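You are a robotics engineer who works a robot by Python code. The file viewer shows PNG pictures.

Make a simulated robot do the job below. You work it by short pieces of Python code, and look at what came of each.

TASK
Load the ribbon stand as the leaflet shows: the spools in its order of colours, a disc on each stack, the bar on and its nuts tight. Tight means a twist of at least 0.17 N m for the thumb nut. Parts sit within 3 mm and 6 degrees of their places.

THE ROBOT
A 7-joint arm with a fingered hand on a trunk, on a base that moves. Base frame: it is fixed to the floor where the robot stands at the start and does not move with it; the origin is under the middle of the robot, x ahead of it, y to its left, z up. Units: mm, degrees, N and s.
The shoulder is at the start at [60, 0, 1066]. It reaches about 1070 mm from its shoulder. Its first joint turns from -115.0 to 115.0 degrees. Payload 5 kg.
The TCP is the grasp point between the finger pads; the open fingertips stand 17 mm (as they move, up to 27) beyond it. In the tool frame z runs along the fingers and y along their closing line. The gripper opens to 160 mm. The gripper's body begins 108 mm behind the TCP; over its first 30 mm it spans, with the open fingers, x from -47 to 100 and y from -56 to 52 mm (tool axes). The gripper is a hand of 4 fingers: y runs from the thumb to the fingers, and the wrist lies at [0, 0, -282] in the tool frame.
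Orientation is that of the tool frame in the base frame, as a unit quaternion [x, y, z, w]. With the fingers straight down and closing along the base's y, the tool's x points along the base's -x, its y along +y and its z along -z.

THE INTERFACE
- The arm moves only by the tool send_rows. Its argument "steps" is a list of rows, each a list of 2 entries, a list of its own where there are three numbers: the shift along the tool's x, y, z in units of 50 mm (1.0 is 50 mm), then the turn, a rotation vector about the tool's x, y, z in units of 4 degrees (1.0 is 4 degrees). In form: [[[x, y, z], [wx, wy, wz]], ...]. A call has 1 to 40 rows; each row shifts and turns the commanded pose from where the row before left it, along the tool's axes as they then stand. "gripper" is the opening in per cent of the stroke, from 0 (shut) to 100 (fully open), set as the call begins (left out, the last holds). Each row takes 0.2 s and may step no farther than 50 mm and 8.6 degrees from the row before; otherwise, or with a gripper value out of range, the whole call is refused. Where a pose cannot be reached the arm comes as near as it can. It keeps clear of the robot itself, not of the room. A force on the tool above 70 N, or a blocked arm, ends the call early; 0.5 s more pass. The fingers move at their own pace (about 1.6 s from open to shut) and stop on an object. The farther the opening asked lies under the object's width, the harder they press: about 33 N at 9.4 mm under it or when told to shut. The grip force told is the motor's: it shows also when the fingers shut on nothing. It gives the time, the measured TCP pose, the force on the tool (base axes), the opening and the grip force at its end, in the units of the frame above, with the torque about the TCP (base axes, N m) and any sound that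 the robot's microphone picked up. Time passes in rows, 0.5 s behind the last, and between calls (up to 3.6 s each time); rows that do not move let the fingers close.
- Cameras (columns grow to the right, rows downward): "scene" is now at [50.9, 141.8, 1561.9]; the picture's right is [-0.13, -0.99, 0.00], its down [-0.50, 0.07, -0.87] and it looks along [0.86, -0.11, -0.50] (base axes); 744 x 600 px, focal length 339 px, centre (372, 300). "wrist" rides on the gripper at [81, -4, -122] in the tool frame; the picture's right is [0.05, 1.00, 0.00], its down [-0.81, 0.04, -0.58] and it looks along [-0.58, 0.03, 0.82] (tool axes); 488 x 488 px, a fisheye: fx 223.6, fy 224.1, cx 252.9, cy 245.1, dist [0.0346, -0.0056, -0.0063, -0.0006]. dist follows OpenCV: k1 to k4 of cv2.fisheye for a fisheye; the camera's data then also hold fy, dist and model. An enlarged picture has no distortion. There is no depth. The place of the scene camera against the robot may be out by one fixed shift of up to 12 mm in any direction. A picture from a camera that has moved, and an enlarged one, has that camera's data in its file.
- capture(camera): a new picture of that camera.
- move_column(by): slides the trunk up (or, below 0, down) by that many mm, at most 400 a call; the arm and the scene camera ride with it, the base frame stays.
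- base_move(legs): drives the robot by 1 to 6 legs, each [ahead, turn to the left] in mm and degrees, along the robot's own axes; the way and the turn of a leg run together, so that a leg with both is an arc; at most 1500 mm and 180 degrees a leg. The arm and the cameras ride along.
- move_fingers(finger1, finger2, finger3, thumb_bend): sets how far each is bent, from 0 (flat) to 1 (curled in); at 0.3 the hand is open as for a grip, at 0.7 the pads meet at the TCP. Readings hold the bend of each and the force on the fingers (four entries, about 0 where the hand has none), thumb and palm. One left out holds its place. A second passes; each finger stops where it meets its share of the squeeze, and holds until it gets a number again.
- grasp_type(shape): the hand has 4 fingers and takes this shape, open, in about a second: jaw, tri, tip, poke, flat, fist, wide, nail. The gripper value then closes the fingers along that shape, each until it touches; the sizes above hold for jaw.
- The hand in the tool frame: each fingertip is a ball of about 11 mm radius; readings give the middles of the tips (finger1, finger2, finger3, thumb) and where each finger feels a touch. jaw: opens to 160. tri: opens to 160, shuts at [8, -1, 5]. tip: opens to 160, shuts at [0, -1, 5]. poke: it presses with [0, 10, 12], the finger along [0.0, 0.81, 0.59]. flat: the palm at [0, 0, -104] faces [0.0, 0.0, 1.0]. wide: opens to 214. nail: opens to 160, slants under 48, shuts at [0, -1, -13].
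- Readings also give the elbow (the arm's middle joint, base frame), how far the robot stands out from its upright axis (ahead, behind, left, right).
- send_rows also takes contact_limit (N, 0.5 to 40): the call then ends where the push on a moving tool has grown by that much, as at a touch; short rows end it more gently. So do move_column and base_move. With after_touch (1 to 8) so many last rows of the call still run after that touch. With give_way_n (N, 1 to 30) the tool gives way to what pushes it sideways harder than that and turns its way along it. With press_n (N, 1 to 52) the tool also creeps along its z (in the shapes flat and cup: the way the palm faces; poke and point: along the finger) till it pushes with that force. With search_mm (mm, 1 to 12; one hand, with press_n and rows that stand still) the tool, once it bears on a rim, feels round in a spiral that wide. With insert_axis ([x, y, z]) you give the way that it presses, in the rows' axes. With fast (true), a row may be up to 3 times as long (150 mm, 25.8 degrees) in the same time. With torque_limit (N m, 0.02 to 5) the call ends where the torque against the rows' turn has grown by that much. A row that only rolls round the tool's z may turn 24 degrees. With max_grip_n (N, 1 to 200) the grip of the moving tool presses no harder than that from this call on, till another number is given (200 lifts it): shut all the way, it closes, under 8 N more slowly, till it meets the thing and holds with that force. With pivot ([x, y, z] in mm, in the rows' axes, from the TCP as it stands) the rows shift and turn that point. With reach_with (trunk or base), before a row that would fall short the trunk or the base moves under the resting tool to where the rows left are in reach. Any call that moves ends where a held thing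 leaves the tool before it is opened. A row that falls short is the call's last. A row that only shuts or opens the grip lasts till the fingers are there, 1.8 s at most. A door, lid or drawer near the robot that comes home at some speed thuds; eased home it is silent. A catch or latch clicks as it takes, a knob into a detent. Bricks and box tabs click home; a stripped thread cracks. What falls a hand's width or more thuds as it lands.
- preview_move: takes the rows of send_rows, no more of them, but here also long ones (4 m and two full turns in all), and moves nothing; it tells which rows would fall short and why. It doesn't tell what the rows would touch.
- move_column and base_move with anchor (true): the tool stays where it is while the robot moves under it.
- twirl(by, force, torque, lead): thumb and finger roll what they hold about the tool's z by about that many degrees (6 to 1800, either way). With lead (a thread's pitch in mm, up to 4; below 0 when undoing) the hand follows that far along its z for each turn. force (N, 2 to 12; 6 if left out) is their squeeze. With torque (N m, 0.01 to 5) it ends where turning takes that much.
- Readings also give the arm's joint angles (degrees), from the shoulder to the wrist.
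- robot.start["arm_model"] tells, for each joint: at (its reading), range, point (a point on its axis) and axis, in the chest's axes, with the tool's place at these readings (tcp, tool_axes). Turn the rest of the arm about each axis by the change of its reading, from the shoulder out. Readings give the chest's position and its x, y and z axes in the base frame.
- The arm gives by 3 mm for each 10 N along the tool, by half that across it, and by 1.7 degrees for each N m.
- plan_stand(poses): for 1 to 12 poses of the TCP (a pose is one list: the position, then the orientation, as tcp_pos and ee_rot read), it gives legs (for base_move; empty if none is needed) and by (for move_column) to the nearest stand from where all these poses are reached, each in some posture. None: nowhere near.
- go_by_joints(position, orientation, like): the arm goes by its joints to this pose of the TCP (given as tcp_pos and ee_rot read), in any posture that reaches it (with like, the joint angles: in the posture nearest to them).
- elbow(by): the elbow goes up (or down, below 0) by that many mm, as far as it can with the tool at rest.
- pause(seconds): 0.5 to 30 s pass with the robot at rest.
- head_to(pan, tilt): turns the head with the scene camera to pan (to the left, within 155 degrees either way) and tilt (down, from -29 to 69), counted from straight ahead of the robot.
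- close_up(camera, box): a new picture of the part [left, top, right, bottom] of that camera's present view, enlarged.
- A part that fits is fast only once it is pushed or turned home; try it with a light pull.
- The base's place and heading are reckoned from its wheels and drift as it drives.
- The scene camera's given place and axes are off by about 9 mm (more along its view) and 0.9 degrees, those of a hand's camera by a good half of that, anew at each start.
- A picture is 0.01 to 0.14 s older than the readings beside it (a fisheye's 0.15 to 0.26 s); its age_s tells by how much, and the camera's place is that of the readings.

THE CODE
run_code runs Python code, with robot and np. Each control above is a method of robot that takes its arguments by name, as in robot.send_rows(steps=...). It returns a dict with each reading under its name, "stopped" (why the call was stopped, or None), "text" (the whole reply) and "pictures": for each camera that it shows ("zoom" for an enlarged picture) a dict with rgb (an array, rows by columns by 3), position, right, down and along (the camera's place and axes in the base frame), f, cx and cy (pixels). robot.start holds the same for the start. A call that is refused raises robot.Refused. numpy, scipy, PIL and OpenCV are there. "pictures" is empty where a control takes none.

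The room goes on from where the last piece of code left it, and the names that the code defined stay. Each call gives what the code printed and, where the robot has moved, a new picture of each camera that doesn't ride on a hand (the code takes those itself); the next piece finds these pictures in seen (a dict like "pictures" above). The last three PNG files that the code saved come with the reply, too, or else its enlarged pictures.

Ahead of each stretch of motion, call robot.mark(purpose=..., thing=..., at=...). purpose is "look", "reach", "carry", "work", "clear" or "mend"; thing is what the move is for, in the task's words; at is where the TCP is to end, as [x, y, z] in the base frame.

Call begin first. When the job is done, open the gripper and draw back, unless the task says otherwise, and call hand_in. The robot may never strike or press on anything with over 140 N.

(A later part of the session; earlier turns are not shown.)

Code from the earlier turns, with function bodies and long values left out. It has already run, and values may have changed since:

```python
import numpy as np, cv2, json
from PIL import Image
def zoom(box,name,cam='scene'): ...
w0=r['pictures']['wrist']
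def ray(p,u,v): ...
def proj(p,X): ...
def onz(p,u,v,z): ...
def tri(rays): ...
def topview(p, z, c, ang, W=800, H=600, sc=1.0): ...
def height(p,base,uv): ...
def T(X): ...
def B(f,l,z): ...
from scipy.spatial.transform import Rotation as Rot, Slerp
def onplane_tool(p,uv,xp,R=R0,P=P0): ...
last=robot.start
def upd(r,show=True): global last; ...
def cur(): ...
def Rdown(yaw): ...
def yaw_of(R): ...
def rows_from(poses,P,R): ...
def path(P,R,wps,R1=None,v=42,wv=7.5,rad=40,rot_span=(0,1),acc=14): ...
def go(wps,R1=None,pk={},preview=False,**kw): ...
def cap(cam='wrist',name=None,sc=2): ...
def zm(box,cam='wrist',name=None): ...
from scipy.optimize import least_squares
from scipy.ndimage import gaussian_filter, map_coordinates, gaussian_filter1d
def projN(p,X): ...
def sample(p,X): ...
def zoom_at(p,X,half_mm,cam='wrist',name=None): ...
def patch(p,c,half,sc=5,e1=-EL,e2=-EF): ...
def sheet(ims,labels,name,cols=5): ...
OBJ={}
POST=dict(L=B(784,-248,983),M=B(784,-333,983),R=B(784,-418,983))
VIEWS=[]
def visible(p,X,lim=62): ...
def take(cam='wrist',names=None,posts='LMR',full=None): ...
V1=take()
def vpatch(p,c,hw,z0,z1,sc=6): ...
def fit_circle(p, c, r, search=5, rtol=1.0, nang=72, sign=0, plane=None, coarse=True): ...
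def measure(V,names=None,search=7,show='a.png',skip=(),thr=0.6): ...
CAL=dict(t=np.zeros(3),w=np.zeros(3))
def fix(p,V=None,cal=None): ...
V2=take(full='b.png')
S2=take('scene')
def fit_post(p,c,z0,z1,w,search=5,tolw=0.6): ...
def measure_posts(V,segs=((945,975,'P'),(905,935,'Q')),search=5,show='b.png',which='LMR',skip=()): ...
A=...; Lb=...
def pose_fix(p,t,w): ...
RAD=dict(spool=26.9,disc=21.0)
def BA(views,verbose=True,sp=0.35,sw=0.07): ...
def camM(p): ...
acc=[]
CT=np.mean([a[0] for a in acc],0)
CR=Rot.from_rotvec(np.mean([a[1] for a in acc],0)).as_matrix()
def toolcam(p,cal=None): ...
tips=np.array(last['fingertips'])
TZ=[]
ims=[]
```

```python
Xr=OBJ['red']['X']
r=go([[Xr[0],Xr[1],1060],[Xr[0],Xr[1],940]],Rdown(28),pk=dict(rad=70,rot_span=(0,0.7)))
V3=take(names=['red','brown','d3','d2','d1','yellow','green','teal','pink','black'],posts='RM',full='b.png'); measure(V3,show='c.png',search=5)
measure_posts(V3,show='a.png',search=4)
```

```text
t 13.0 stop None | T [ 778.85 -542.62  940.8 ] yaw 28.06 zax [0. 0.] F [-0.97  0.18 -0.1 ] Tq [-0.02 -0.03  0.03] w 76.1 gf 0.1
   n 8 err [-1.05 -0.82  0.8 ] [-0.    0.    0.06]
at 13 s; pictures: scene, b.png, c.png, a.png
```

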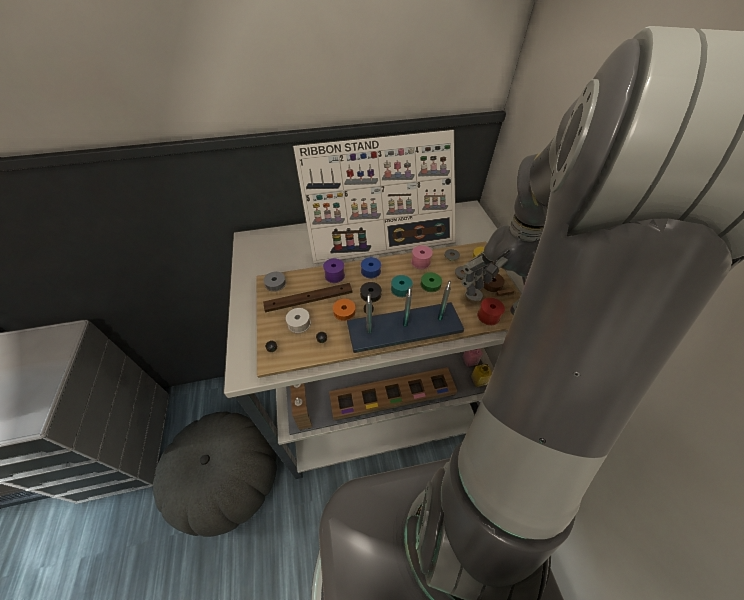

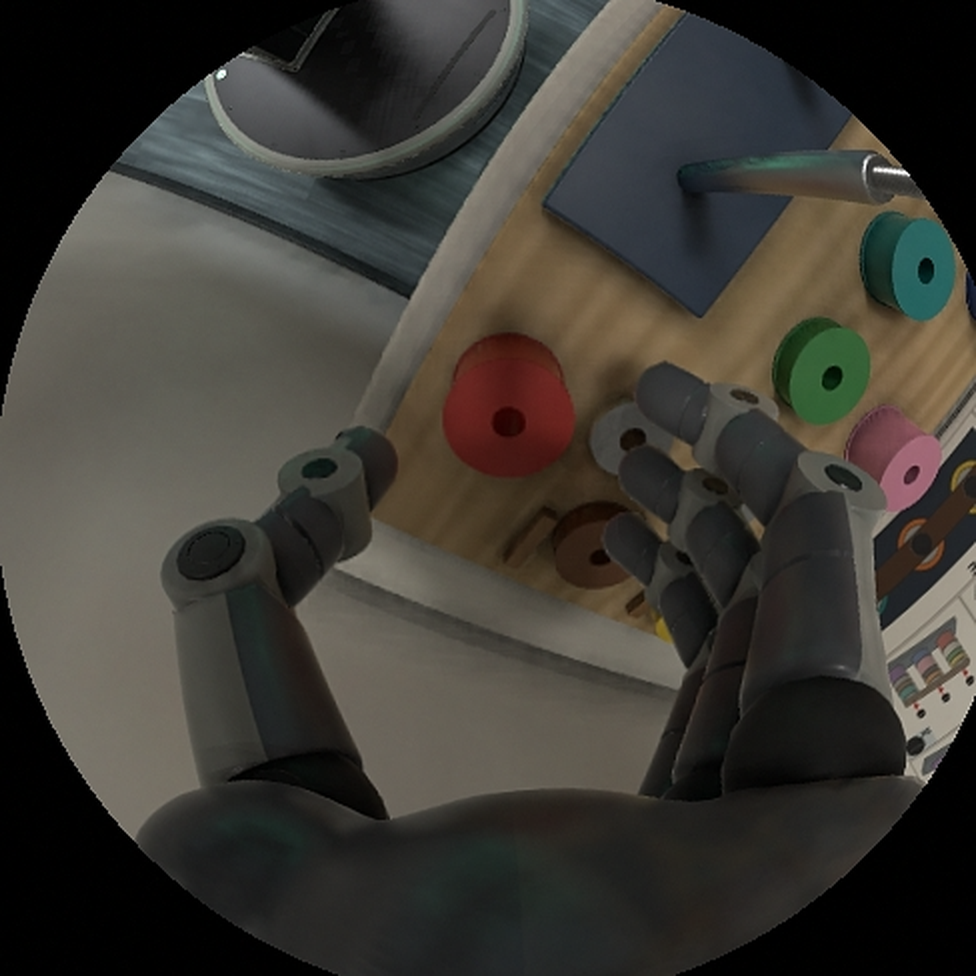

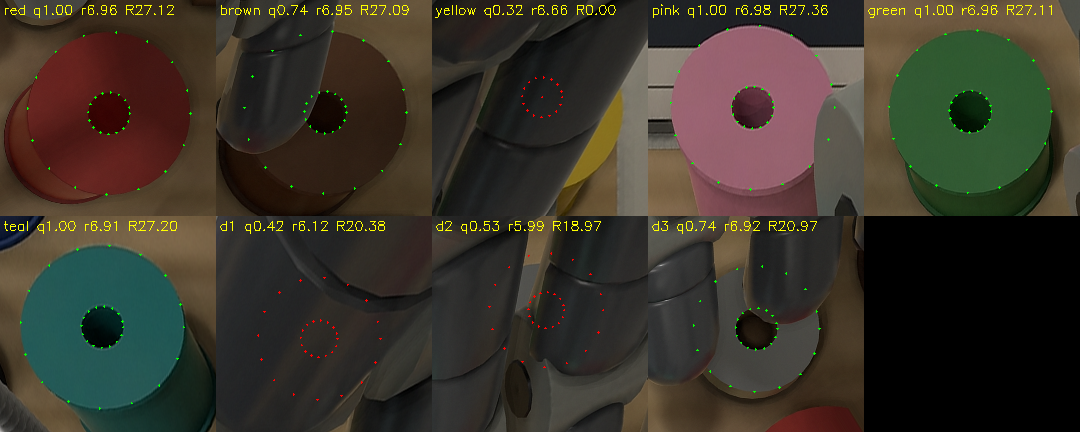

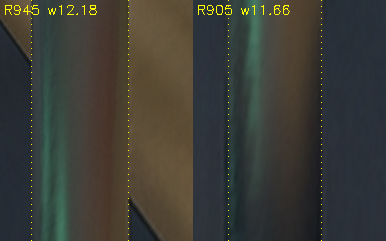

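```python
V3['m']['d3']['qR']=0
BA(VIEWS)
def vp(V,key=None):
    p=fix(V['p'] if key is None else V['z'][key],V); d=V.get('d',np.zeros(6)); return pose_fix(p,d[:3],d[3:])
# bottom rims -> board height ; base corner
for V,n in ((V1,'green'),(V1,'teal'),(V1,'black'),(V1,'white'),(V2,'green'),(S2,'orange'),(S2,'white'),(S2,'blue'),(S2,'purple'),(S2,'red')):
    p=vp(V,n); X=OBJ[n]['X']; d=p['position']-X; d[2]=0; d/=np.linalg.norm(d)
    zs=np.arange(848,868,0.1); pts=np.array([[X[0],X[1],z] for z in zs])+d*RAD['spool']
    e=np.array([d[1],-d[0],0]); im=sample(p,pts[:,None,:]+np.arange(-1,1.1,0.25)[None,:,None]*e).mean(1)
    g=np.linalg.norm(gaussian_filter1d(im,2,axis=0,order=1),axis=1); print(n,zs[g.argmax()].round(1),end='; ')
print()
sheet([vpatch(vp(V,k+n),POST[n],14,*zr,5)[0] for V in (V1,S2) for k,zr in (('P',(950,1020)),('Q',(860,930))) for n in 'LMR'],['1020']*3+['930']*3+['1020']*3+['930']*3,'b.png',6)
```

```text
rms 0.65 cal [-3.82 -2.67 -3.74] [-0.24  0.47 -0.01] sd [3.45 3.51 3.78 0.14 0.13 0.19] R [26.67 20.75]
big []
L [ 783.76 -248.08  983.  ] [3.65 3.73]
M [ 783.65 -332.47  983.  ] [3.6  3.68]
R [ 783.93 -417.09  983.  ] [3.51 3.65]
b1 [915.97 -38.96 876.38] [4.4  4.45 4.61]
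b2 [ 923.34 -123.17  875.32] [4.21 4.17 4.04]
b3 [ 930.13 -207.4   875.19] [4.11 4.11 4.04]
black [ 903.43 -277.68  883.05] [3.94 3.98 4.  ]
blue [ 982.9  -295.13  892.41] [4.58 4.25 4.42]
brown [ 870.01 -592.2   883.25] [3.72 3.85 3.99]
d1 [ 988.45 -526.45  877.82] [4.12 4.13 4.05]
d2 [ 917.48 -528.97  878.25] [3.93 3.96 4.05]
d3 [ 838.69 -526.03  878.22] [3.64 3.77 4.  ]
green [ 903.42 -436.72  883.2 ] [3.81 3.93 3.98]
grey [992.63 -43.16 882.65] [4.58 4.56 4.34]
n1 [793.43 -28.95 880.17] [4.21 4.69 6.24]
n2 [ 793.63 -140.5   880.32] [3.89 3.93 4.23]
n3 [ 851.11 -260.54  880.74] [3.93 3.94 4.38]
orange [ 862.15 -203.22  882.95] [3.93 3.94 3.99]
pink [ 987.76 -436.63  903.42] [4.02 4.13 3.99]
purple [ 987.96 -198.01  903.1 ] [4.25 4.25 4.03]
red [ 775.43 -539.06  903.24] [3.45 3.62 3.97]
teal [ 903.3  -357.19  891.07] [3.86 3.95 3.97]
white [849.99 -93.15 891.14] [4.03 4.   4.09]
yellow [ 969.39 -608.99  882.43] [4.22 4.09 4.07]
0 wrist [ 0.44 -0.25  0.89] [-0.09 -0.06  0.08]
1 wrist [-0.9   0.29 -0.2 ] [ 0.08  0.11 -0.08]
2 scene [  3.27 -11.87 -14.87] [-0.11 -0.22  1.06]
3 wrist [ 0.25  0.11 -0.4 ] [ 0.01 -0.06  0.01]
green 865.2; teal 865.1; black 864.9; white 866.6; green 865.1; orange 864.6; white 866.2; blue 853.4; purple 855.7; red 864.6;
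at 13 s; pictures: b.png
```

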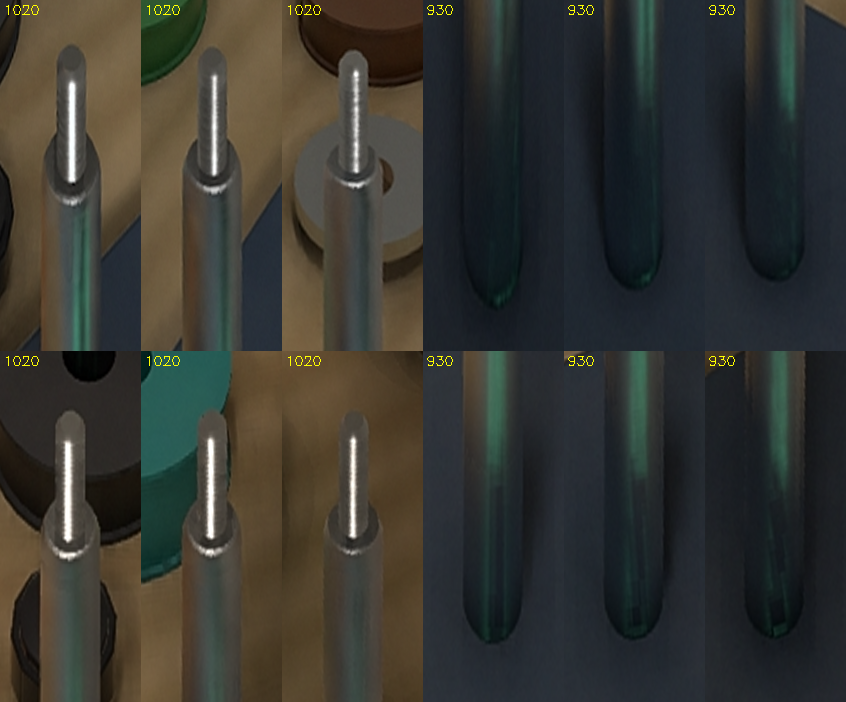

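```python
TIPOBS=[]
for z,uv,X,sg in zip(TZ,[(228,254),(231,235),(229,228),(262,238)],[(30,48.6,6),(0,48.6,6),(-30,48.6,6),(0,-50.6,4)],[0.8,0.8,0.8,1.2]):
    TIPOBS.append((np.array([(uv[0]-z['cx'])/z['f'],(uv[1]-z['cy'])/z['f'],1]),np.array(X,float),sg))
def extra_res(cal):
    M=CR@Rot.from_rotvec(np.radians(cal['w'])).as_matrix(); o=CT+CR@cal['t']; out=[]
    for rc,X,sg in TIPOBS:
        c=M.T@(X-o); out+=list(np.cross(rc/np.linalg.norm(rc),c)/sg)
    return out
def BA(views,verbose=True,sp=0.35,sw=0.08):
    names=sorted({n for V in views for n in V.get('m',{})})
    x0=np.r_[CAL['t'],CAL['w'],RAD['spool'],RAD['disc'],np.concatenate([POST[n][:2] for n in 'LMR']),np.concatenate([OBJ[n]['X'] for n in names]),np.concatenate([V.get('d',np.zeros(6)) for V in views])]
    no=14; nv=no+3*len(names); idx={n:i for i,n in enumerate(names)}
    Xp=x0[no:nv].copy(); data=[]
    for V in views:
        ms=list(V.get('m',{}).items()); pm=list(V.get('pm',{}).items())
        def rc(p,m): a=np.array([(m['uv'][0]-p['cx'])/p['f'],(m['uv'][1]-p['cy'])/p['f'],1]); return a/np.linalg.norm(a)
        data.append(dict(n=[n for n,m in ms],i=np.array([idx[n] for n,m in ms],int),a=np.array([rc(V['z'][n],m) for n,m in ms]).reshape(-1,3),
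            k=np.array([5 if n[0]=='n' else 1 for n,m in ms]),hasR=np.array([m['qR']>0.6 for n,m in ms],bool),Rr=np.array([m['R']/(m['cz']-m['z']) for n,m in ms]),
            big=np.array([OBJ[n]['r']>25 for n,m in ms],bool),pn=[k for k,m in pm],pi=np.array(['LMR'.index(k[0]) for k,m in pm],int),pa=np.array([rc(V['z'][m['key']],m) for k,m in pm]).reshape(-1,3),M=camM(V['p']),o=V['p']['position']))
    def res(x,lab=None):
        cal=dict(t=x[:3],w=x[3:6]); Rc=Rot.from_rotvec(np.radians(cal['w'])).as_matrix()
        out=[x[:3]/4,x[3:6]/0.5,np.array(extra_res(cal)),(x[no:nv]-Xp)/40]
        if lab is not None: lab+=['cal']*6+['tip']*len(out[2])+['prior']*len(Xp)
        XX=x[no:nv].reshape(-1,3); PP=x[8:14].reshape(3,2); DD=x[nv:].reshape(-1,6); RW=Rot.from_rotvec(np.radians(DD[:,3:])).as_matrix()
        for k,V in enumerate(views):
            d=DD[k]; wr=V['cam']=='wrist'; D=data[k]
            out+=[d[:3]/(V.get('sp',sp) if wr else V.get('sp',12)),d[3:]/(V.get('sw',sw) if wr else V.get('sw',1.0))]
            if lab is not None: lab+=['pose%d'%V['id']]*6
            M=D['M']; o=D['o']
            if wr: o=o+M@cal['t']; M=M@Rc
            o=o+d[:3]; M=RW[k]@M
            if len(D['i']):
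                X=XX[D['i']]; c=(X-o)@M; dist=np.linalg.norm(c,axis=1)
                out.append((np.cross(D['a'],c)/((0.06+dist*0.0002)*D['k'])[:,None]).ravel())
                out.append(((D['Rr']*(o[2]-X[:,2])-np.where(D['big'],x[6],x[7]))/0.08)[D['hasR']])
                if lab is not None: lab+=['%d %s'%(V['id'],n) for n in D['n'] for _ in range(3)]+['%d %s R'%(V['id'],n) for n,h in zip(D['n'],D['hasR']) if h]
            if len(D['pi']):
                dd=(D['pa']@M.T)[:,:2]; dd/=np.linalg.norm(dd,axis=1)[:,None]; q=PP[D['pi']]-o[:2]
                out.append((dd[:,0]*q[:,1]-dd[:,1]*q[:,0])/0.2)
                if lab is not None: lab+=['%d post%s'%(V['id'],n) for n in D['pn']]
        return np.concatenate(out)
    sol=least_squares(res,x0,loss='soft_l1',f_scale=2.0,x_scale='jac',max_nfev=60); x=sol.x
    CAL['t'],CAL['w']=x[:3].copy(),x[3:6].copy(); RAD['spool'],RAD['disc']=x[6],x[7]
    for i,n in enumerate('LMR'): POST[n][:2]=x[8+2*i:10+2*i]
    for n in names: OBJ[n]['X']=x[no+3*idx[n]:no+3*idx[n]+3].copy()
    for k,V in enumerate(views): V['d']=x[nv+6*k:nv+6*k+6].copy()
    lab=[]; rr=res(x,lab); C=np.linalg.pinv(sol.jac.T@sol.jac); sd=np.sqrt(np.diag(C))
    print('rms',np.sqrt(np.mean(rr**2)).round(2),'cal',CAL['t'],CAL['w'],'sd',sd[:6],'R',x[6:8])
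    print('big',[(l,round(float(v),1)) for l,v in zip(lab,rr) if abs(v)>3])
    for i,n in enumerate('LMR'): print(n,T(POST[n]),sd[8+2*i:10+2*i])
    if verbose:
        for n in names: print(n,T(OBJ[n]['X']),sd[no+3*idx[n]:no+3*idx[n]+3])
        for V in views: print(V['id'],V['cam'],T(V['d'][:3]),T(V['d'][3:]))
BA(VIEWS)
print(np.array(extra_res(CAL)))
```

```text
rms 0.64 cal [-2.85  0.38 -1.28] [-0.25  0.39  0.08] sd [0.67 0.61 1.57 0.13 0.1  0.16] R [26.7  20.77]
big []
L [ 787.22 -250.65  983.  ] [1.2  0.65]
M [ 786.92 -335.13  983.  ] [1.23 0.58]
R [ 787.03 -419.87  983.  ] [1.13 0.56]
b1 [919.98 -41.6  875.76] [1.95 1.85 2.84]
b2 [ 927.24 -125.92  874.65] [1.58 1.   1.76]
b3 [ 933.86 -210.26  874.56] [1.52 0.88 1.76]
black [ 906.96 -280.56  882.46] [1.39 0.69 1.65]
blue [ 986.45 -298.2   891.87] [2.5  1.11 2.53]
brown [ 872.84 -595.4   882.73] [1.39 0.75 1.64]
d1 [ 991.54 -529.81  877.3 ] [1.71 0.79 1.78]
d2 [ 920.5  -532.2   877.72] [1.61 0.74 1.79]
d3 [ 841.63 -529.1   877.66] [1.28 0.64 1.67]
green [ 906.62 -439.79  882.65] [1.32 0.64 1.61]
grey [996.71 -45.97 882.05] [2.09 1.75 2.39]
n1 [797.32 -31.33 879.59] [1.98 2.75 5.13]
n2 [ 797.33 -142.99  879.68] [1.45 1.13 2.19]
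n3 [ 854.62 -263.29  880.15] [1.57 0.98 2.45]
orange [ 865.8  -205.92  882.34] [1.38 0.76 1.65]
pink [ 991.04 -439.87  902.92] [1.47 0.73 1.62]
purple [ 991.76 -200.98  902.51] [1.61 0.95 1.72]
red [ 778.25 -542.02  902.72] [1.16 0.62 1.6 ]
teal [ 906.65 -360.16  890.53] [1.34 0.64 1.6 ]
white [853.83 -95.7  890.53] [1.48 1.02 1.88]
yellow [ 972.3  -612.43  881.92] [1.94 0.95 1.83]
0 wrist [ 0.43 -0.27  0.93] [-0.09 -0.06  0.07]
1 wrist [-0.93  0.25 -0.16] [ 0.08  0.12 -0.09]
2 scene [  6.37 -13.22 -14.75] [-0.13 -0.22  0.94]
3 wrist [ 0.28  0.18 -0.48] [ 0.03 -0.07  0.02]
[-0.63 -0.1   0.22  0.45 -0.07 -0.15  0.12  0.07 -0.04 -0.34  0.27 -0.09]
at 13 s; pictures: none, as the robot has not moved
```

```python
def still(n=1): return [[[0.,0.,0.],[0.,0.,0.]]]*n
Rg=Rdown(28); Xr=OBJ['red']['X']; G=Xr+Rg[:,1]*1.0+[0,0,-5]
r=go([G],Rg,pk=dict(v=20,acc=8))
r=upd(robot.send_rows(steps=still(),gripper=0,max_grip_n=10)); print(r['text'])
w=cap('wrist','a.png')
```

```text
t 14.1 stop None | T [ 780.86 -541.45  896.8 ] yaw 28.06 zax [0. 0.] F [0.31 0.63 0.  ] Tq [-0.02  0.01  0.02] w 76.1 gf 0.0
   n 4 err [ 1.72  0.1  -0.92] [0.   0.   0.06]
t 15.8 stop None | T [ 780.89 -541.23  897.1 ] yaw 28.06 zax [0. 0.] F [ 0.74 -0.87  0.1 ] Tq [ 0.    0.04 -0.01] w 45.0 gf 0.1
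clock: 15.8
tcp_pos: [950.1, -5.4, 897.1]
ee_rot: [0.238, 0.971, 0.0, 0.0]
wrist_force: [1.1, -0.3, 0.1]
mean force: [0.07, -0.04, 0.05]
wrist_torque: [-0.02, 0.03, -0.01]
gripper_width: 45.0
gripper_force: 0.1
shape: jaw
bend: [0.62, 0.57, 0.62, 0.57]
finger forces: [0.0, 0.4, 0.0, 0.0, 0.4, 0.0]
fingertips: [[30.9, 26.0, 5.9], [-0.5, 37.4, 6.2], [-30.2, 26.0, 6.6], [-0.2, -38.7, 5.1]]
touch: [-, [-0.4, 27.3, 5.8], -, [0.0, -26.6, 5.0]]
joint angles: [27.6, 19.5, -3.7, 113.4, -13.1, 55.1, -76.3]
elbow: [637.8, -11.1, 1416.6]
joints allow a turn about the tool's z of: [360.0, -130.0]
trunk travel left (down, up): [-675.0, 315.0]
robot x, y, heading: [420.5, -55.7, 33.1]
stands out: [559.0, 302.0, 345.0, 345.0]
chest position: [419.5, -56.0, 1065.6]
chest axes: [[0.8385, 0.5449, -0.0001], [-0.5449, 0.8385, 0.0], [0.0001, 0.0, 1.0]]
head pan, tilt: [-12.1, 50.0]
at 16 s; pictures: scene, a.png
```

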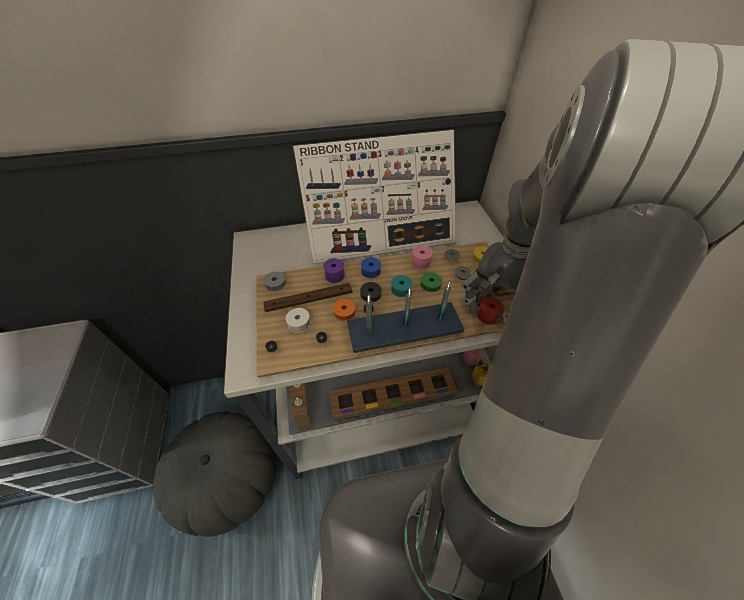

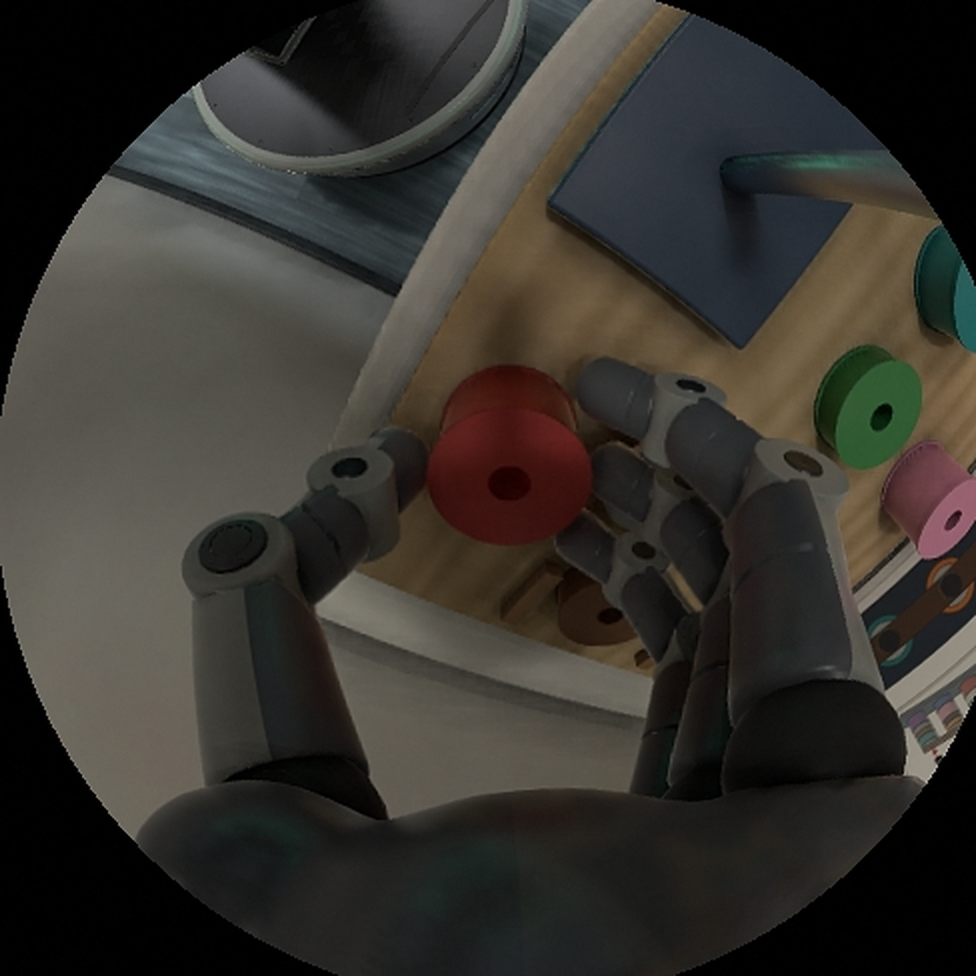

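```python
def fing(r=None):
    r=r or last; print('  ff',r['finger forces'],'tips',r['fingertips'],'touch',r.get('touch'),'bend',r['bend'], r.get('sound',''))
r=upd(robot.pause(seconds=0.5)); fing()
```

```text
t 16.3 stop None | T [ 781.03 -541.2   897.2 ] yaw 28.06 zax [0. 0.] F [ 0.41 -0.28  0.5 ] Tq [-0.   -0.02 -0.02] w 40.1 gf 0.0
  ff [0.5, 0.0, 0.9, 0.1, 1.1, 0.0] tips [[30.2, 19.4, 7.1], [-0.5, 37.4, 6.2], [-29.7, 20.4, 6.5], [-0.2, -38.7, 5.1]] touch [[22.1, 14.3, 6.9], None, [-22.2, 14.5, 7.4], [0.6, -26.9, 5.4]] bend [0.66, 0.57, 0.65, 0.57]
at 16 s; pictures: scene
```

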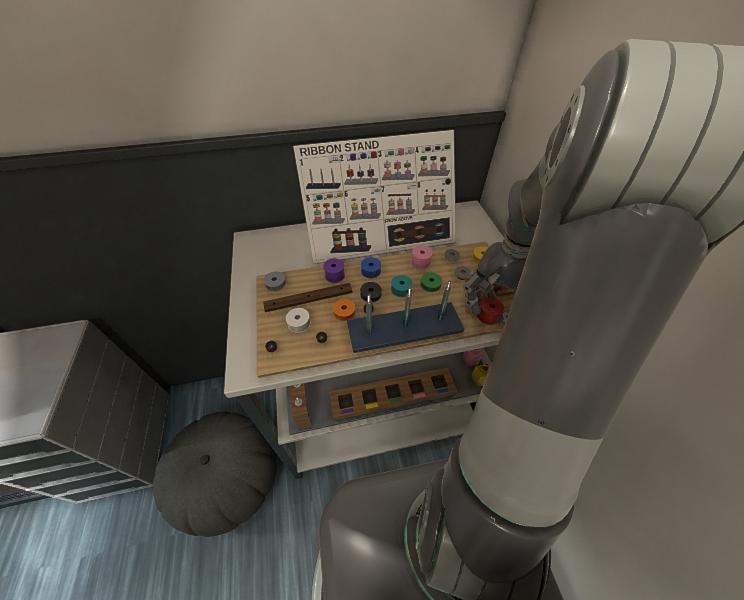

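```python
r=upd(robot.pause(seconds=0.5)); fing()
```

```text
t 16.8 stop None | T [ 780.89 -541.23  897.2 ] yaw 28.06 zax [0. 0.] F [ 0.99 -0.32 -0.1 ] Tq [ 0.02 -0.03  0.02] w 38.3 gf 10.2
  ff [1.8, 1.6, 3.2, 0.1, 6.6, 0.1] tips [[30.9, 18.5, 6.5], [0.1, 36.1, 5.6], [-29.6, 20.1, 6.7], [0.0, -37.2, 3.5]] touch [[21.9, 14.4, 5.9], [-0.6, 26.5, 5.8], [-23.0, 14.4, 8.0], [1.0, -26.4, 3.5]] bend [0.66, 0.57, 0.65, 0.58]
at 17 s; pictures: scene
```

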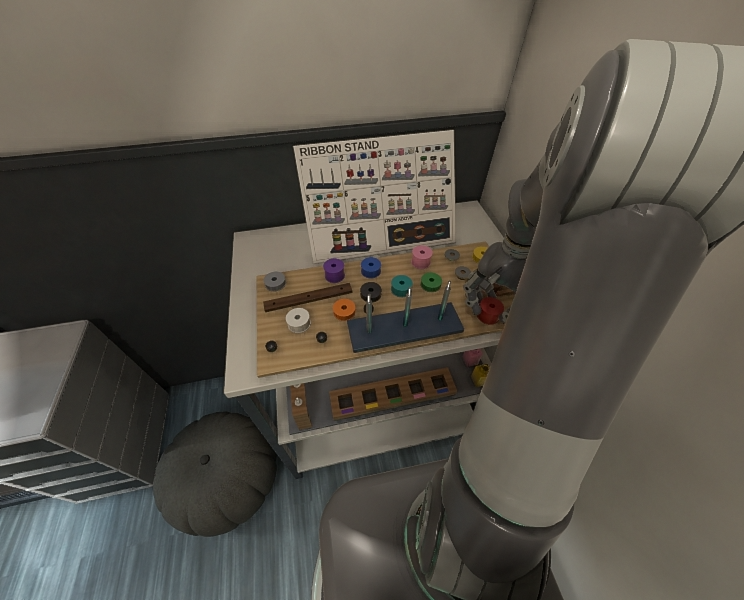

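```python
def frame_of(nrm):
    nrm=nrm/np.linalg.norm(nrm); e1=np.cross([0,1,0],nrm); e1/=np.linalg.norm(e1); return e1,np.cross(nrm,e1),nrm
def fit_held(p,c0,R=None,rh=6.85,h=None,up0=np.array([0,0,-1.]),name=None,search=4,fixup=False):
    # p: zoom in the tool frame. c0: guess of the top face's centre. returns centre, up-normal
    R=R or RAD['spool']
    e1,e2,nn=frame_of(up0)
    c,r,q,e=fit_circle(p,c0,rh,search,0.5,sign=1,plane=(e1,e2))
    c=p['position']+(c-p['position'])*(rh/r if q>0.6 and abs(r/rh-1)>0.02 else 1)
    x=np.r_[c,up0[0],up0[1]]
    img=gaussian_filter(np.log(p['rgb'].astype('f4')+12),(0.8,0.8,0))
    th=np.arange(180)*2*np.pi/180
    def circ(x,rad,dz,t):
        e1,e2,nn=frame_of(np.array([x[3],x[4],-1.])); return x[:3]-nn*dz+np.asarray(rad)[...,None]*(np.cos(t)[...,None]*e1+np.sin(t)[...,None]*e2)
    for w in (1.5,0.8,0.4,0.3):
        obs=[]
        for rad,dz,t in ((R,0,th),(rh,0,th[::3])):
            dr=np.arange(-w,w+.001,0.03); P=circ(x,rad+dr[:,None]+0*t,dz,t+0*dr[:,None]); u,v=projN(p,P)
            prof=np.stack([map_coordinates(img[...,k],[v,u],order=3,mode='nearest') for k in range(3)],-1)
            g=np.linalg.norm(np.gradient(prof,axis=0),axis=-1); k=g.argmax(0); mx=g.max(0)
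            ok=(k>0)&(k<len(dr)-1)&(mx>0.15*np.median(mx)); j=np.arange(len(t))
            uu,vv=u[k,j][ok],v[k,j][ok]
            D=((uu-p['cx'])/p['f'])[:,None]*p['right']+((vv-p['cy'])/p['f'])[:,None]*p['down']+p['along']
            obs.append((rad,dz,D,uu,vv))
        def res(y):
            nn=np.array([y[3],y[4],-1.]); nn/=np.linalg.norm(nn); out=[]
            for i,(rad,dz,D,_,_) in enumerate(obs):
                cc=y[:3]-nn*dz; s=((cc-p['position'])@nn)/(D@nn); e=np.linalg.norm(p['position']+D*s[:,None]-cc,axis=1)-rad
                out.append(e-(y[5] if i==1 else 0))
            out.append([y[5]*0.3,(y[3]-up0[0])*(100 if fixup else 0.2),(y[4]-up0[1])*(100 if fixup else 0.2)])
            return np.concatenate(out)
        sol=least_squares(res,np.r_[x,0],loss='cauchy',f_scale=0.06); x=sol.x[:5]
    nn=np.array([x[3],x[4],-1.]); nn/=np.linalg.norm(nn); inl=np.abs(sol.fun)<0.15
    if name:
        im=p['rgb'].copy()
        for rad,dz in ((R,0),(rh,0))+(((R,h),) if h else ()):
            u,v=projN(p,circ(x,rad+0*th[::3],dz,th[::3]))
            for a,b in zip(u,v): cv2.circle(im,(int(a*16),int(b*16)),12,(255,255,0),-1,shift=4)
        Image.fromarray(im).resize((732,732),Image.LANCZOS).save(name)
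    print('held: c',x[:3],'tilt deg',np.degrees(x[3:5]),'inl',inl.sum(),'rms %.3f'%np.sqrt(np.mean(sol.fun[inl]**2)),'drh %.2f'%sol.x[5])
    return x[:3].copy(),nn
w=cap(); zh1=zoom_at(toolcam(w),[0,0,2],44)
c,nn=fit_held(toolcam(zh1),np.array([0,0,-5.]),h=38,name='a.png')
P,R=cur(); print(T(P+R@c))
```

```text
held: c [ 0.04 -0.87 -4.71] tilt deg [-0.38  0.1 ] inl 232 rms 0.036 drh 0.03
[ 780.11 -541.6   901.91]
at 17 s; pictures: a.png
```

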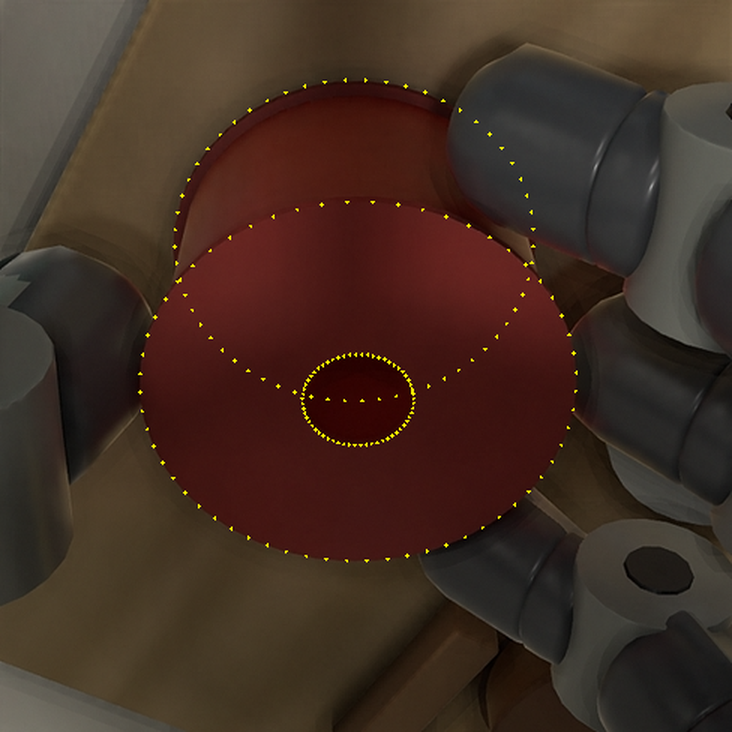

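```python
CMD=[np.array(last['tcp_pos'],float),Rdown(28.06)]
OFF=[]
def best_pose(p=None):
    # mean of the two independent readings (TCP and camera place)
    P,R=cur()
    if p is None: return P,R
    Rc=camM(p)@CR.T; Rm=R@Rot.from_rotvec(0.5*Rot.from_matrix(R.T@Rc).as_rotvec()).as_matrix()
    return (P+p['position']-Rm@CT)/2,Rm
def run(ps,extra=0,**kw):
    rows=rows_from(ps,*CMD)+still(extra)
    r=upd(robot.send_rows(steps=rows,**kw)); P2,R2=cur()
    if r['stopped'] is None and not any(k in kw for k in('give_way_n','press_n')): CMD[0],CMD[1]=ps[-1]
    else:
        print('   vs aim',T(P2-ps[-1][0])); CMD[0],CMD[1]=P2,(R2 if r['stopped'] else ps[-1][1])
    o=T(P2-CMD[0]); ow=T(np.degrees(Rot.from_matrix(R2@CMD[1].T).as_rotvec())); OFF.append((T(CMD[0]),o,ow))
    print('   n',len(rows),'off',o,ow, [ (k,r[k]) for k in r if 'sound' in k or 'heard' in k])
    return r
def go(wps,R1=None,pk={},preview=False,extra=0,**kw):
    ps=path(CMD[0],CMD[1],wps,R1,**pk)
    if preview: print(len(ps),robot.preview_move(steps=rows_from(ps,*CMD))['text']); return ps
    return run(ps,extra,**kw)
def mark(purpose,thing,at): robot.mark(purpose=purpose,thing=thing,at=[round(float(x),1) for x in at])
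Rp=Rdown(0); pl=POST['L'].copy(); H=np.array([pl[0],pl[1],1050])-Rp@np.array([c[0],c[1],0])
mark('carry','red spool onto the left post',[H[0],H[1],912])
P=CMD[0]
wps=[[P[0],P[1],1080],[H[0],H[1],1080],H]
go(wps,Rp,pk=dict(rad=[70,28],rot_span=(0.25,0.85)),preview=True)
r=go(wps,Rp,pk=dict(rad=[70,28],rot_span=(0.25,0.85))); fing()
gone={'red'}
V4=take(names=[n for n in OBJ if n not in gone],posts='LMR',full='b.png'); measure(V4,show='c.png',search=4)
zh1=zoom_at(toolcam(V4['p']),[0,0,2],44); c,nn=fit_held(toolcam(zh1),c,h=38,name='a.png')
```

```text
14 every row is in reach
fingertips at the last pose, as now bent (base frame): [[790.0, 273.0, 1044.0], [822.0, 258.0, 1044.0], [826.0, 225.0, 1043.0], [762.0, 217.0, 1046.0]]
t 20.1 stop None | T [ 786.91 -250.12 1050.2 ] yaw -0.09 zax [-0.2  -0.11] F [ 0.69 -0.59 -1.2 ] Tq [-0.01  0.01 -0.03] w 38.2 gf 10.2
   n 14 off [-1.17  0.57  0.2 ] [-0.11  0.2  -0.09] []
  ff [2.7, 2.3, 4.9, 0.0, 9.1, 0.0] tips [[30.5, 16.9, 6.2], [0.1, 36.1, 5.6], [-29.2, 19.3, 6.8], [0.0, -37.2, 3.5]] touch [[23.3, 13.1, 5.8], [-0.8, 26.8, 5.8], [-23.0, 14.6, 6.2], [1.1, -26.4, 4.5]] bend [0.67, 0.57, 0.66, 0.58] 
held: c [-0.06 -0.29 -5.03] tilt deg [-0.49  0.51] inl 207 rms 0.037 drh 0.03
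at 20 s; pictures: scene, b.png, c.png, a.png
```

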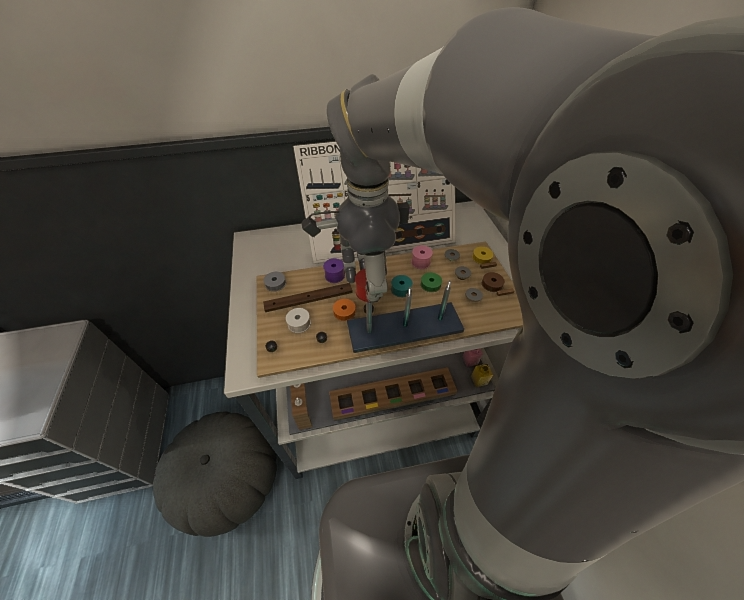

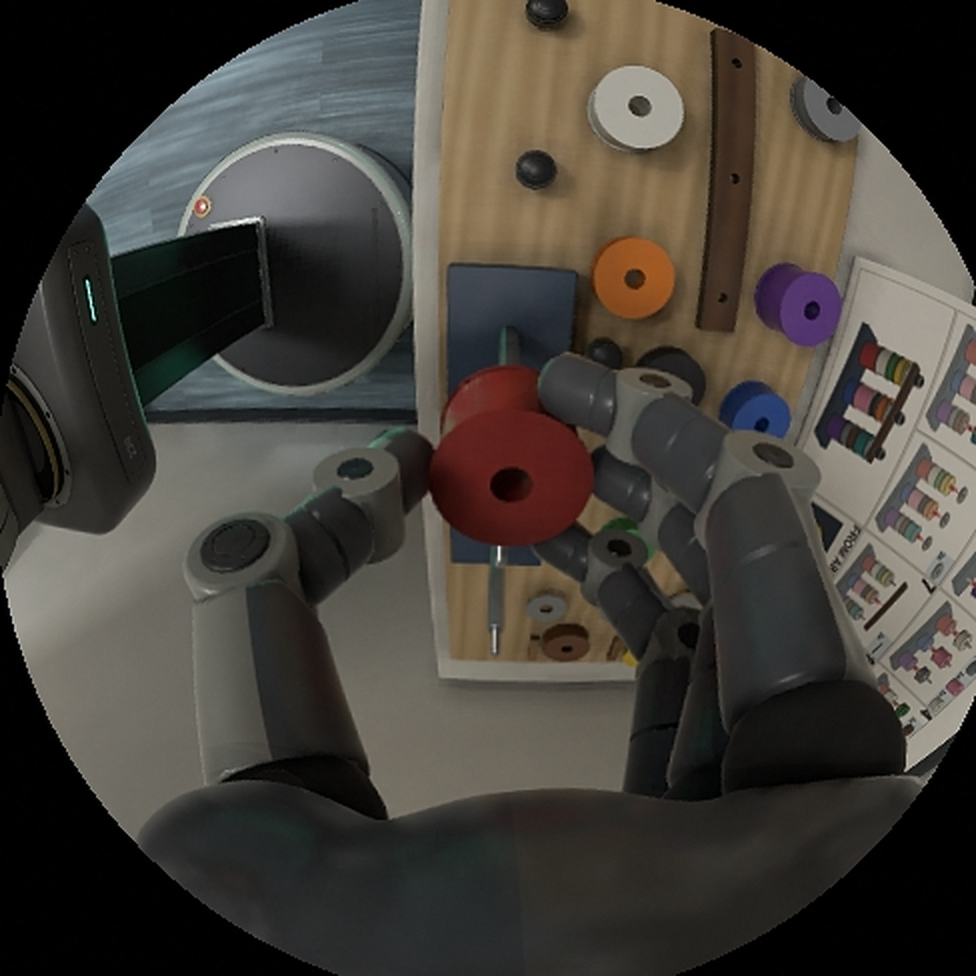

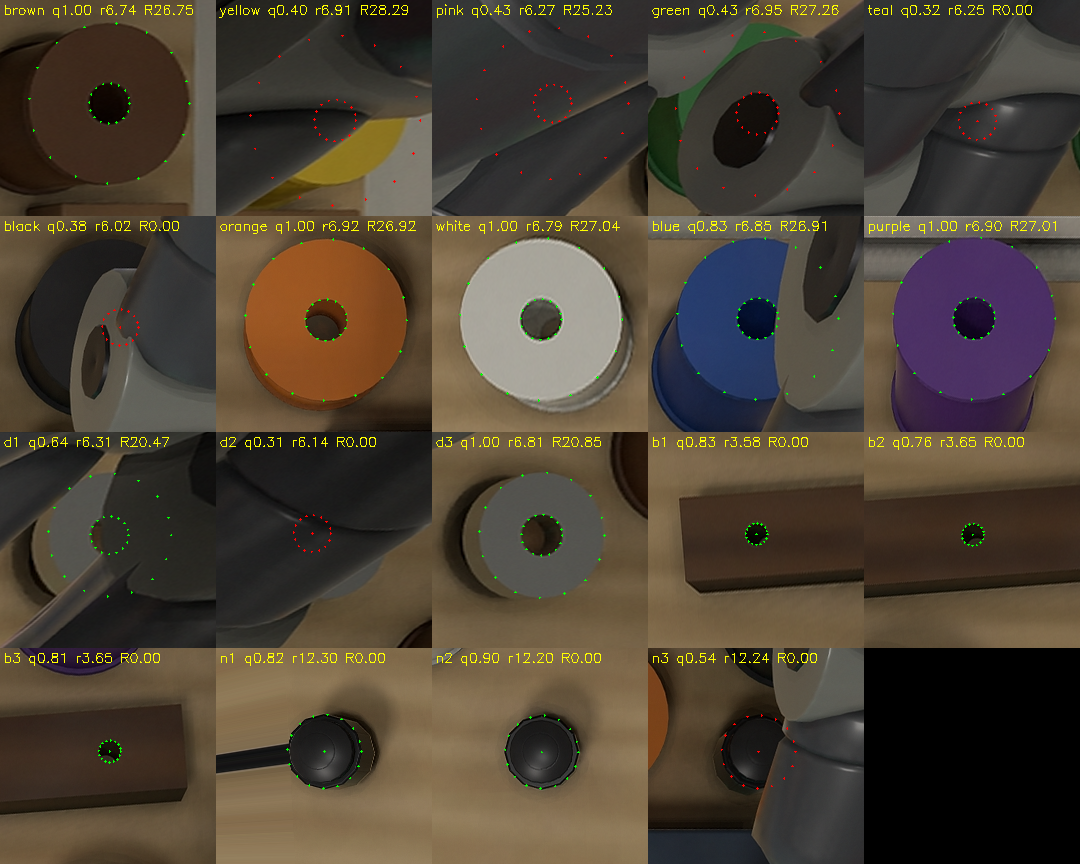

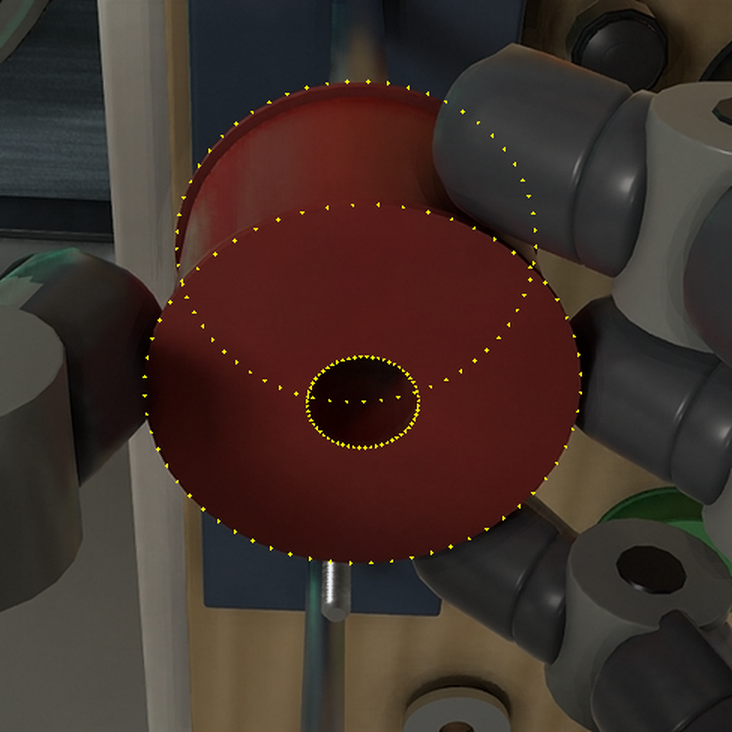

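```python
V4['m'].pop('d1',None)
measure_posts(V4,segs=((945,975,'P'),(895,920,'Q')),search=3,show='a.png',skip=(('L',945),('M',945),('M',895),('R',895)))
BA(VIEWS,verbose=True)
def tool_from_view(V):
    # tool pose that goes with the adjusted camera of view V
    p=vp(V); q=toolcam(V['p']); R=camM(p)@camM(q).T; return p['position']-R@q['position'],R
c,nn=fit_held(toolcam(zh1),c,h=38)
P,R=tool_from_view(V4); print('tool',T(P),'read',T(cur()[0]),T(best_pose(V4['p'])[0]),'cmd',T(CMD[0]))
top=P+R@c; up=R@nn; print('top',T(top),'bottom',T(top-38*up),'post',T(POST['L']),'tilt',np.degrees(T(up)[:2]))
```

```text
rms 0.67 cal [-3.05  0.41 -1.12] [-0.26  0.34  0.22] sd [0.56 0.52 1.15 0.09 0.09 0.13] R [26.7  20.78]
big [('pose0', 3.7), ('pose0', 3.1)]
L [ 787.67 -251.24  983.  ] [0.8  0.52]
M [ 787.18 -335.67  983.  ] [0.89 0.5 ]
R [ 787.04 -420.32  983.  ] [0.72 0.51]
b1 [921.49 -42.49 875.67] [1.12 0.89 1.32]
b2 [ 927.93 -126.88  875.26] [1.04 0.72 1.27]
b3 [ 934.15 -211.22  875.26] [0.95 0.6  1.2 ]
black [ 907.27 -281.37  882.92] [0.87 0.54 1.19]
blue [ 987.   -299.28  891.9 ] [1.17 0.58 1.38]
brown [ 872.6  -596.14  882.64] [0.95 0.68 1.18]
d1 [ 991.4  -530.79  877.39] [1.24 0.66 1.34]
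d2 [ 920.33 -533.    877.77] [1.23 0.65 1.37]
d3 [ 841.56 -529.72  877.59] [0.83 0.58 1.18]
green [ 906.65 -440.54  882.82] [0.82 0.53 1.15]
grey [998.1  -47.08 882.18] [1.67 1.6  2.09]
n1 [798.51 -32.03 879.96] [1.17 1.2  2.11]
n2 [ 798.05 -143.72  880.31] [1.01 0.81 1.67]
n3 [ 854.97 -263.97  880.69] [1.2  0.88 2.18]
orange [ 866.18 -206.74  883.05] [0.89 0.56 1.16]
pink [ 991.05 -440.85  903.13] [0.92 0.6  1.16]
purple [ 991.84 -202.17  903.44] [1.02 0.65 1.2 ]
red [ 778.05 -542.41  902.75] [0.79 0.61 1.15]
teal [ 906.85 -360.97  890.77] [0.84 0.52 1.15]
white [854.61 -96.63 891.28] [0.99 0.7  1.22]
yellow [ 971.98 -613.39  881.92] [1.51 0.81 1.41]
0 wrist [ 1.11 -0.69  1.08] [-0.06 -0.07  0.08]
1 wrist [-0.73  0.01  0.04] [ 0.09  0.12 -0.09]
2 scene [  7.62 -13.33 -14.47] [-0.07 -0.2   0.79]
3 wrist [ 0.3   0.1  -0.32] [ 0.02 -0.06  0.  ]
4 wrist [-0.29  0.28 -0.37] [-0.03  0.05 -0.02]
held: c [-0.21 -0.61 -4.93] tilt deg [-0.5   0.47] inl 209 rms 0.040 drh 0.03
tool [ 787.38 -251.3  1050.39] read [ 786.91 -250.12 1050.2 ] [ 787.34 -250.82 1050.46] cmd [ 788.08 -250.69 1050.  ]
top [ 786.79 -251.5  1055.32] bottom [ 786.33 -251.26 1017.32] post [ 787.67 -251.24  983.  ] tilt [ 0.69 -0.36]
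at 20 s; pictures: a.png
```

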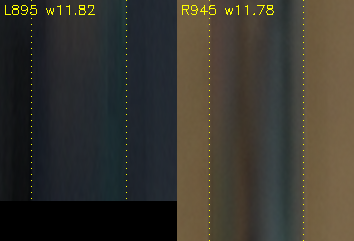

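```python
V1['sp']=1.0
d=POST['L']-(top-22*up); d[2]=0; print(T(d))
A=CMD[0]+d
r=go([[A[0],A[1],1036],[A[0],A[1],1000]],pk=dict(v=5,acc=5,rad=5),contact_limit=4,extra=2); fing(); print(r.get('mean force'))
w=cap('wrist'); zh1=zoom_at(toolcam(w),[0,0,2],44); c,nn=fit_held(toolcam(zh1),c,h=38,name='a.png')
P,R=best_pose(w); print(T(P+R@c),T(POST['L']))
```

```text
[1.14 0.12 0.  ]
t 22.4 stop stopped in row 9: the force on the tool changed by as much as was asked; the commanded pose now lies on the row's line, as far along as the tool got | T [ 788.99 -252.03 1019.7 ] yaw -0.09 zax [-0.2  -0.11] F [0.62 0.55 0.6 ] Tq [-0.    0.01 -0.02] w 38.3 gf 10.6
   vs aim [-0.23 -1.46 19.7 ]
   n 13 off [0. 0. 0.] [0. 0. 0.] []
  ff [3.3, 2.9, 5.4, 0.1, 9.6, 0.0] tips [[30.5, 16.9, 6.2], [0.1, 36.1, 5.6], [-29.2, 19.3, 6.8], [0.0, -37.2, 3.5]] touch [[23.7, 12.5, 6.2], [-0.7, 26.9, 6.4], [-22.9, 15.0, 5.9], [0.6, -26.6, 3.7]] bend [0.67, 0.58, 0.66, 0.58] 
None
held: c [-0.3  -0.74 -5.08] tilt deg [-0.8   0.11] inl 214 rms 0.038 drh 0.03
[ 789.28 -252.12 1024.64] [ 787.67 -251.24  983.  ]
at 22 s; pictures: scene, a.png
```

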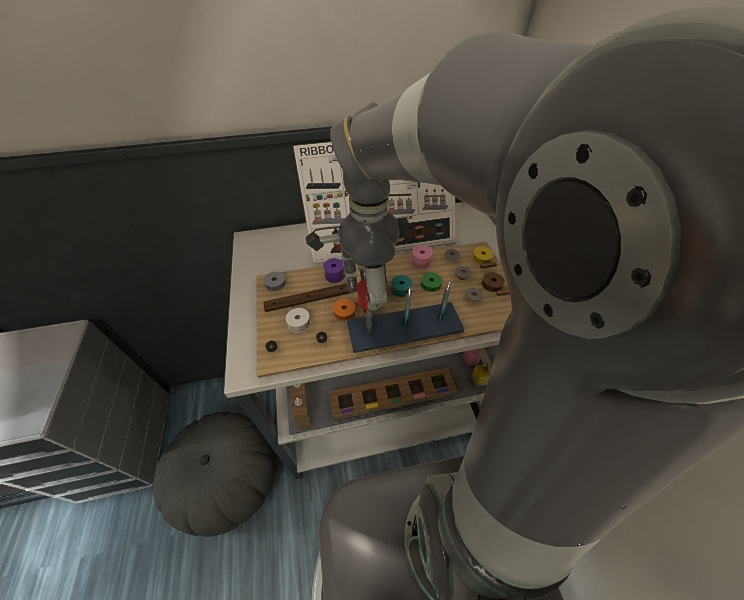

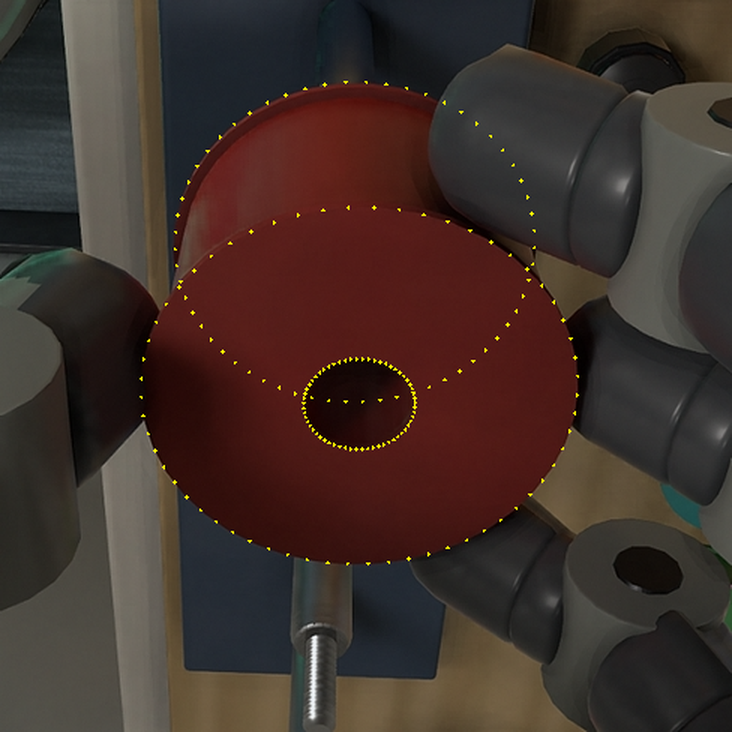

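```python
CMD[0]=np.array([A[0],A[1],1019.7]); CMD[1]=Rp
V5=take(names=['orange','white','purple','b2','b3','n2','brown','d3','blue'],posts='LM'); measure(V5,show='c.png',search=3)
measure_posts(V5,segs=((965,980,'P'),(884,905,'Q')),search=3,show='a.png',skip=(('L',965),('M',884)))
BA(VIEWS,verbose=False,sp=0.5)
for V in VIEWS: print(V['id'],T(V['d'][:3]),T(V['d'][3:]))
c,nn=fit_held(toolcam(zh1),c,h=38)
P,R=tool_from_view(V5); print('tool',T(P),'read',T(cur()[0]),T(best_pose(V5['p'])[0]),'cmd',T(CMD[0]))
top=P+R@c; up=R@nn; print('top',T(top),'bottom',T(top-38*up),'post',T(POST['L']),'tilt',np.degrees(T(up)[:2]))
for V in (V1,V2,V3,V4,V5):
    P,R=tool_from_view(V); print(T(P-V['tcp']))
```

```text
rms 0.59 cal [-2.29  0.55 -0.41] [-0.16  0.23  0.34] sd [0.59 0.51 1.31 0.08 0.1  0.14] R [26.77 20.85]
big []
L [ 788.9  -251.12  983.  ] [0.83 0.62]
M [ 788.1  -335.52  983.  ] [0.83 0.56]
R [ 787.84 -420.27  983.  ] [0.83 0.57]
0 [ 2.55 -0.99  2.12] [-0.02  0.01  0.11]
1 [-0.46 -0.19  0.1 ] [ 0.11  0.1  -0.07]
2 [  9.97 -12.96 -13.66] [ 0.01 -0.09  0.65]
3 [ 0.29  0.17 -0.42] [ 0.02 -0.01  0.02]
4 [ 0.28  0.74 -0.39] [-0.07  0.03  0.  ]
5 [-0.59 -0.66  0.33] [-0.06 -0.04 -0.07]
held: c [-0.8  -0.21 -4.13] tilt deg [-0.9   0.15] inl 211 rms 0.037 drh 0.05
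tool [ 790.5  -252.41 1019.83] read [ 788.99 -252.03 1019.7 ] [ 790.01 -251.83 1019.56] cmd [ 789.23 -250.57 1019.7 ]
top [ 790.3  -253.2  1023.96] bottom [ 790.12 -252.71  985.96] post [ 788.9  -251.12  983.  ] tilt [ 0.27 -0.75]
[ 2.07 -0.38  1.61]
[-0.2  -0.76  0.54]
[ 0.22  0.44 -0.18]
[ 1.11 -0.8   0.23]
[ 1.51 -0.38  0.13]
at 22 s; pictures: c.png, a.png
```

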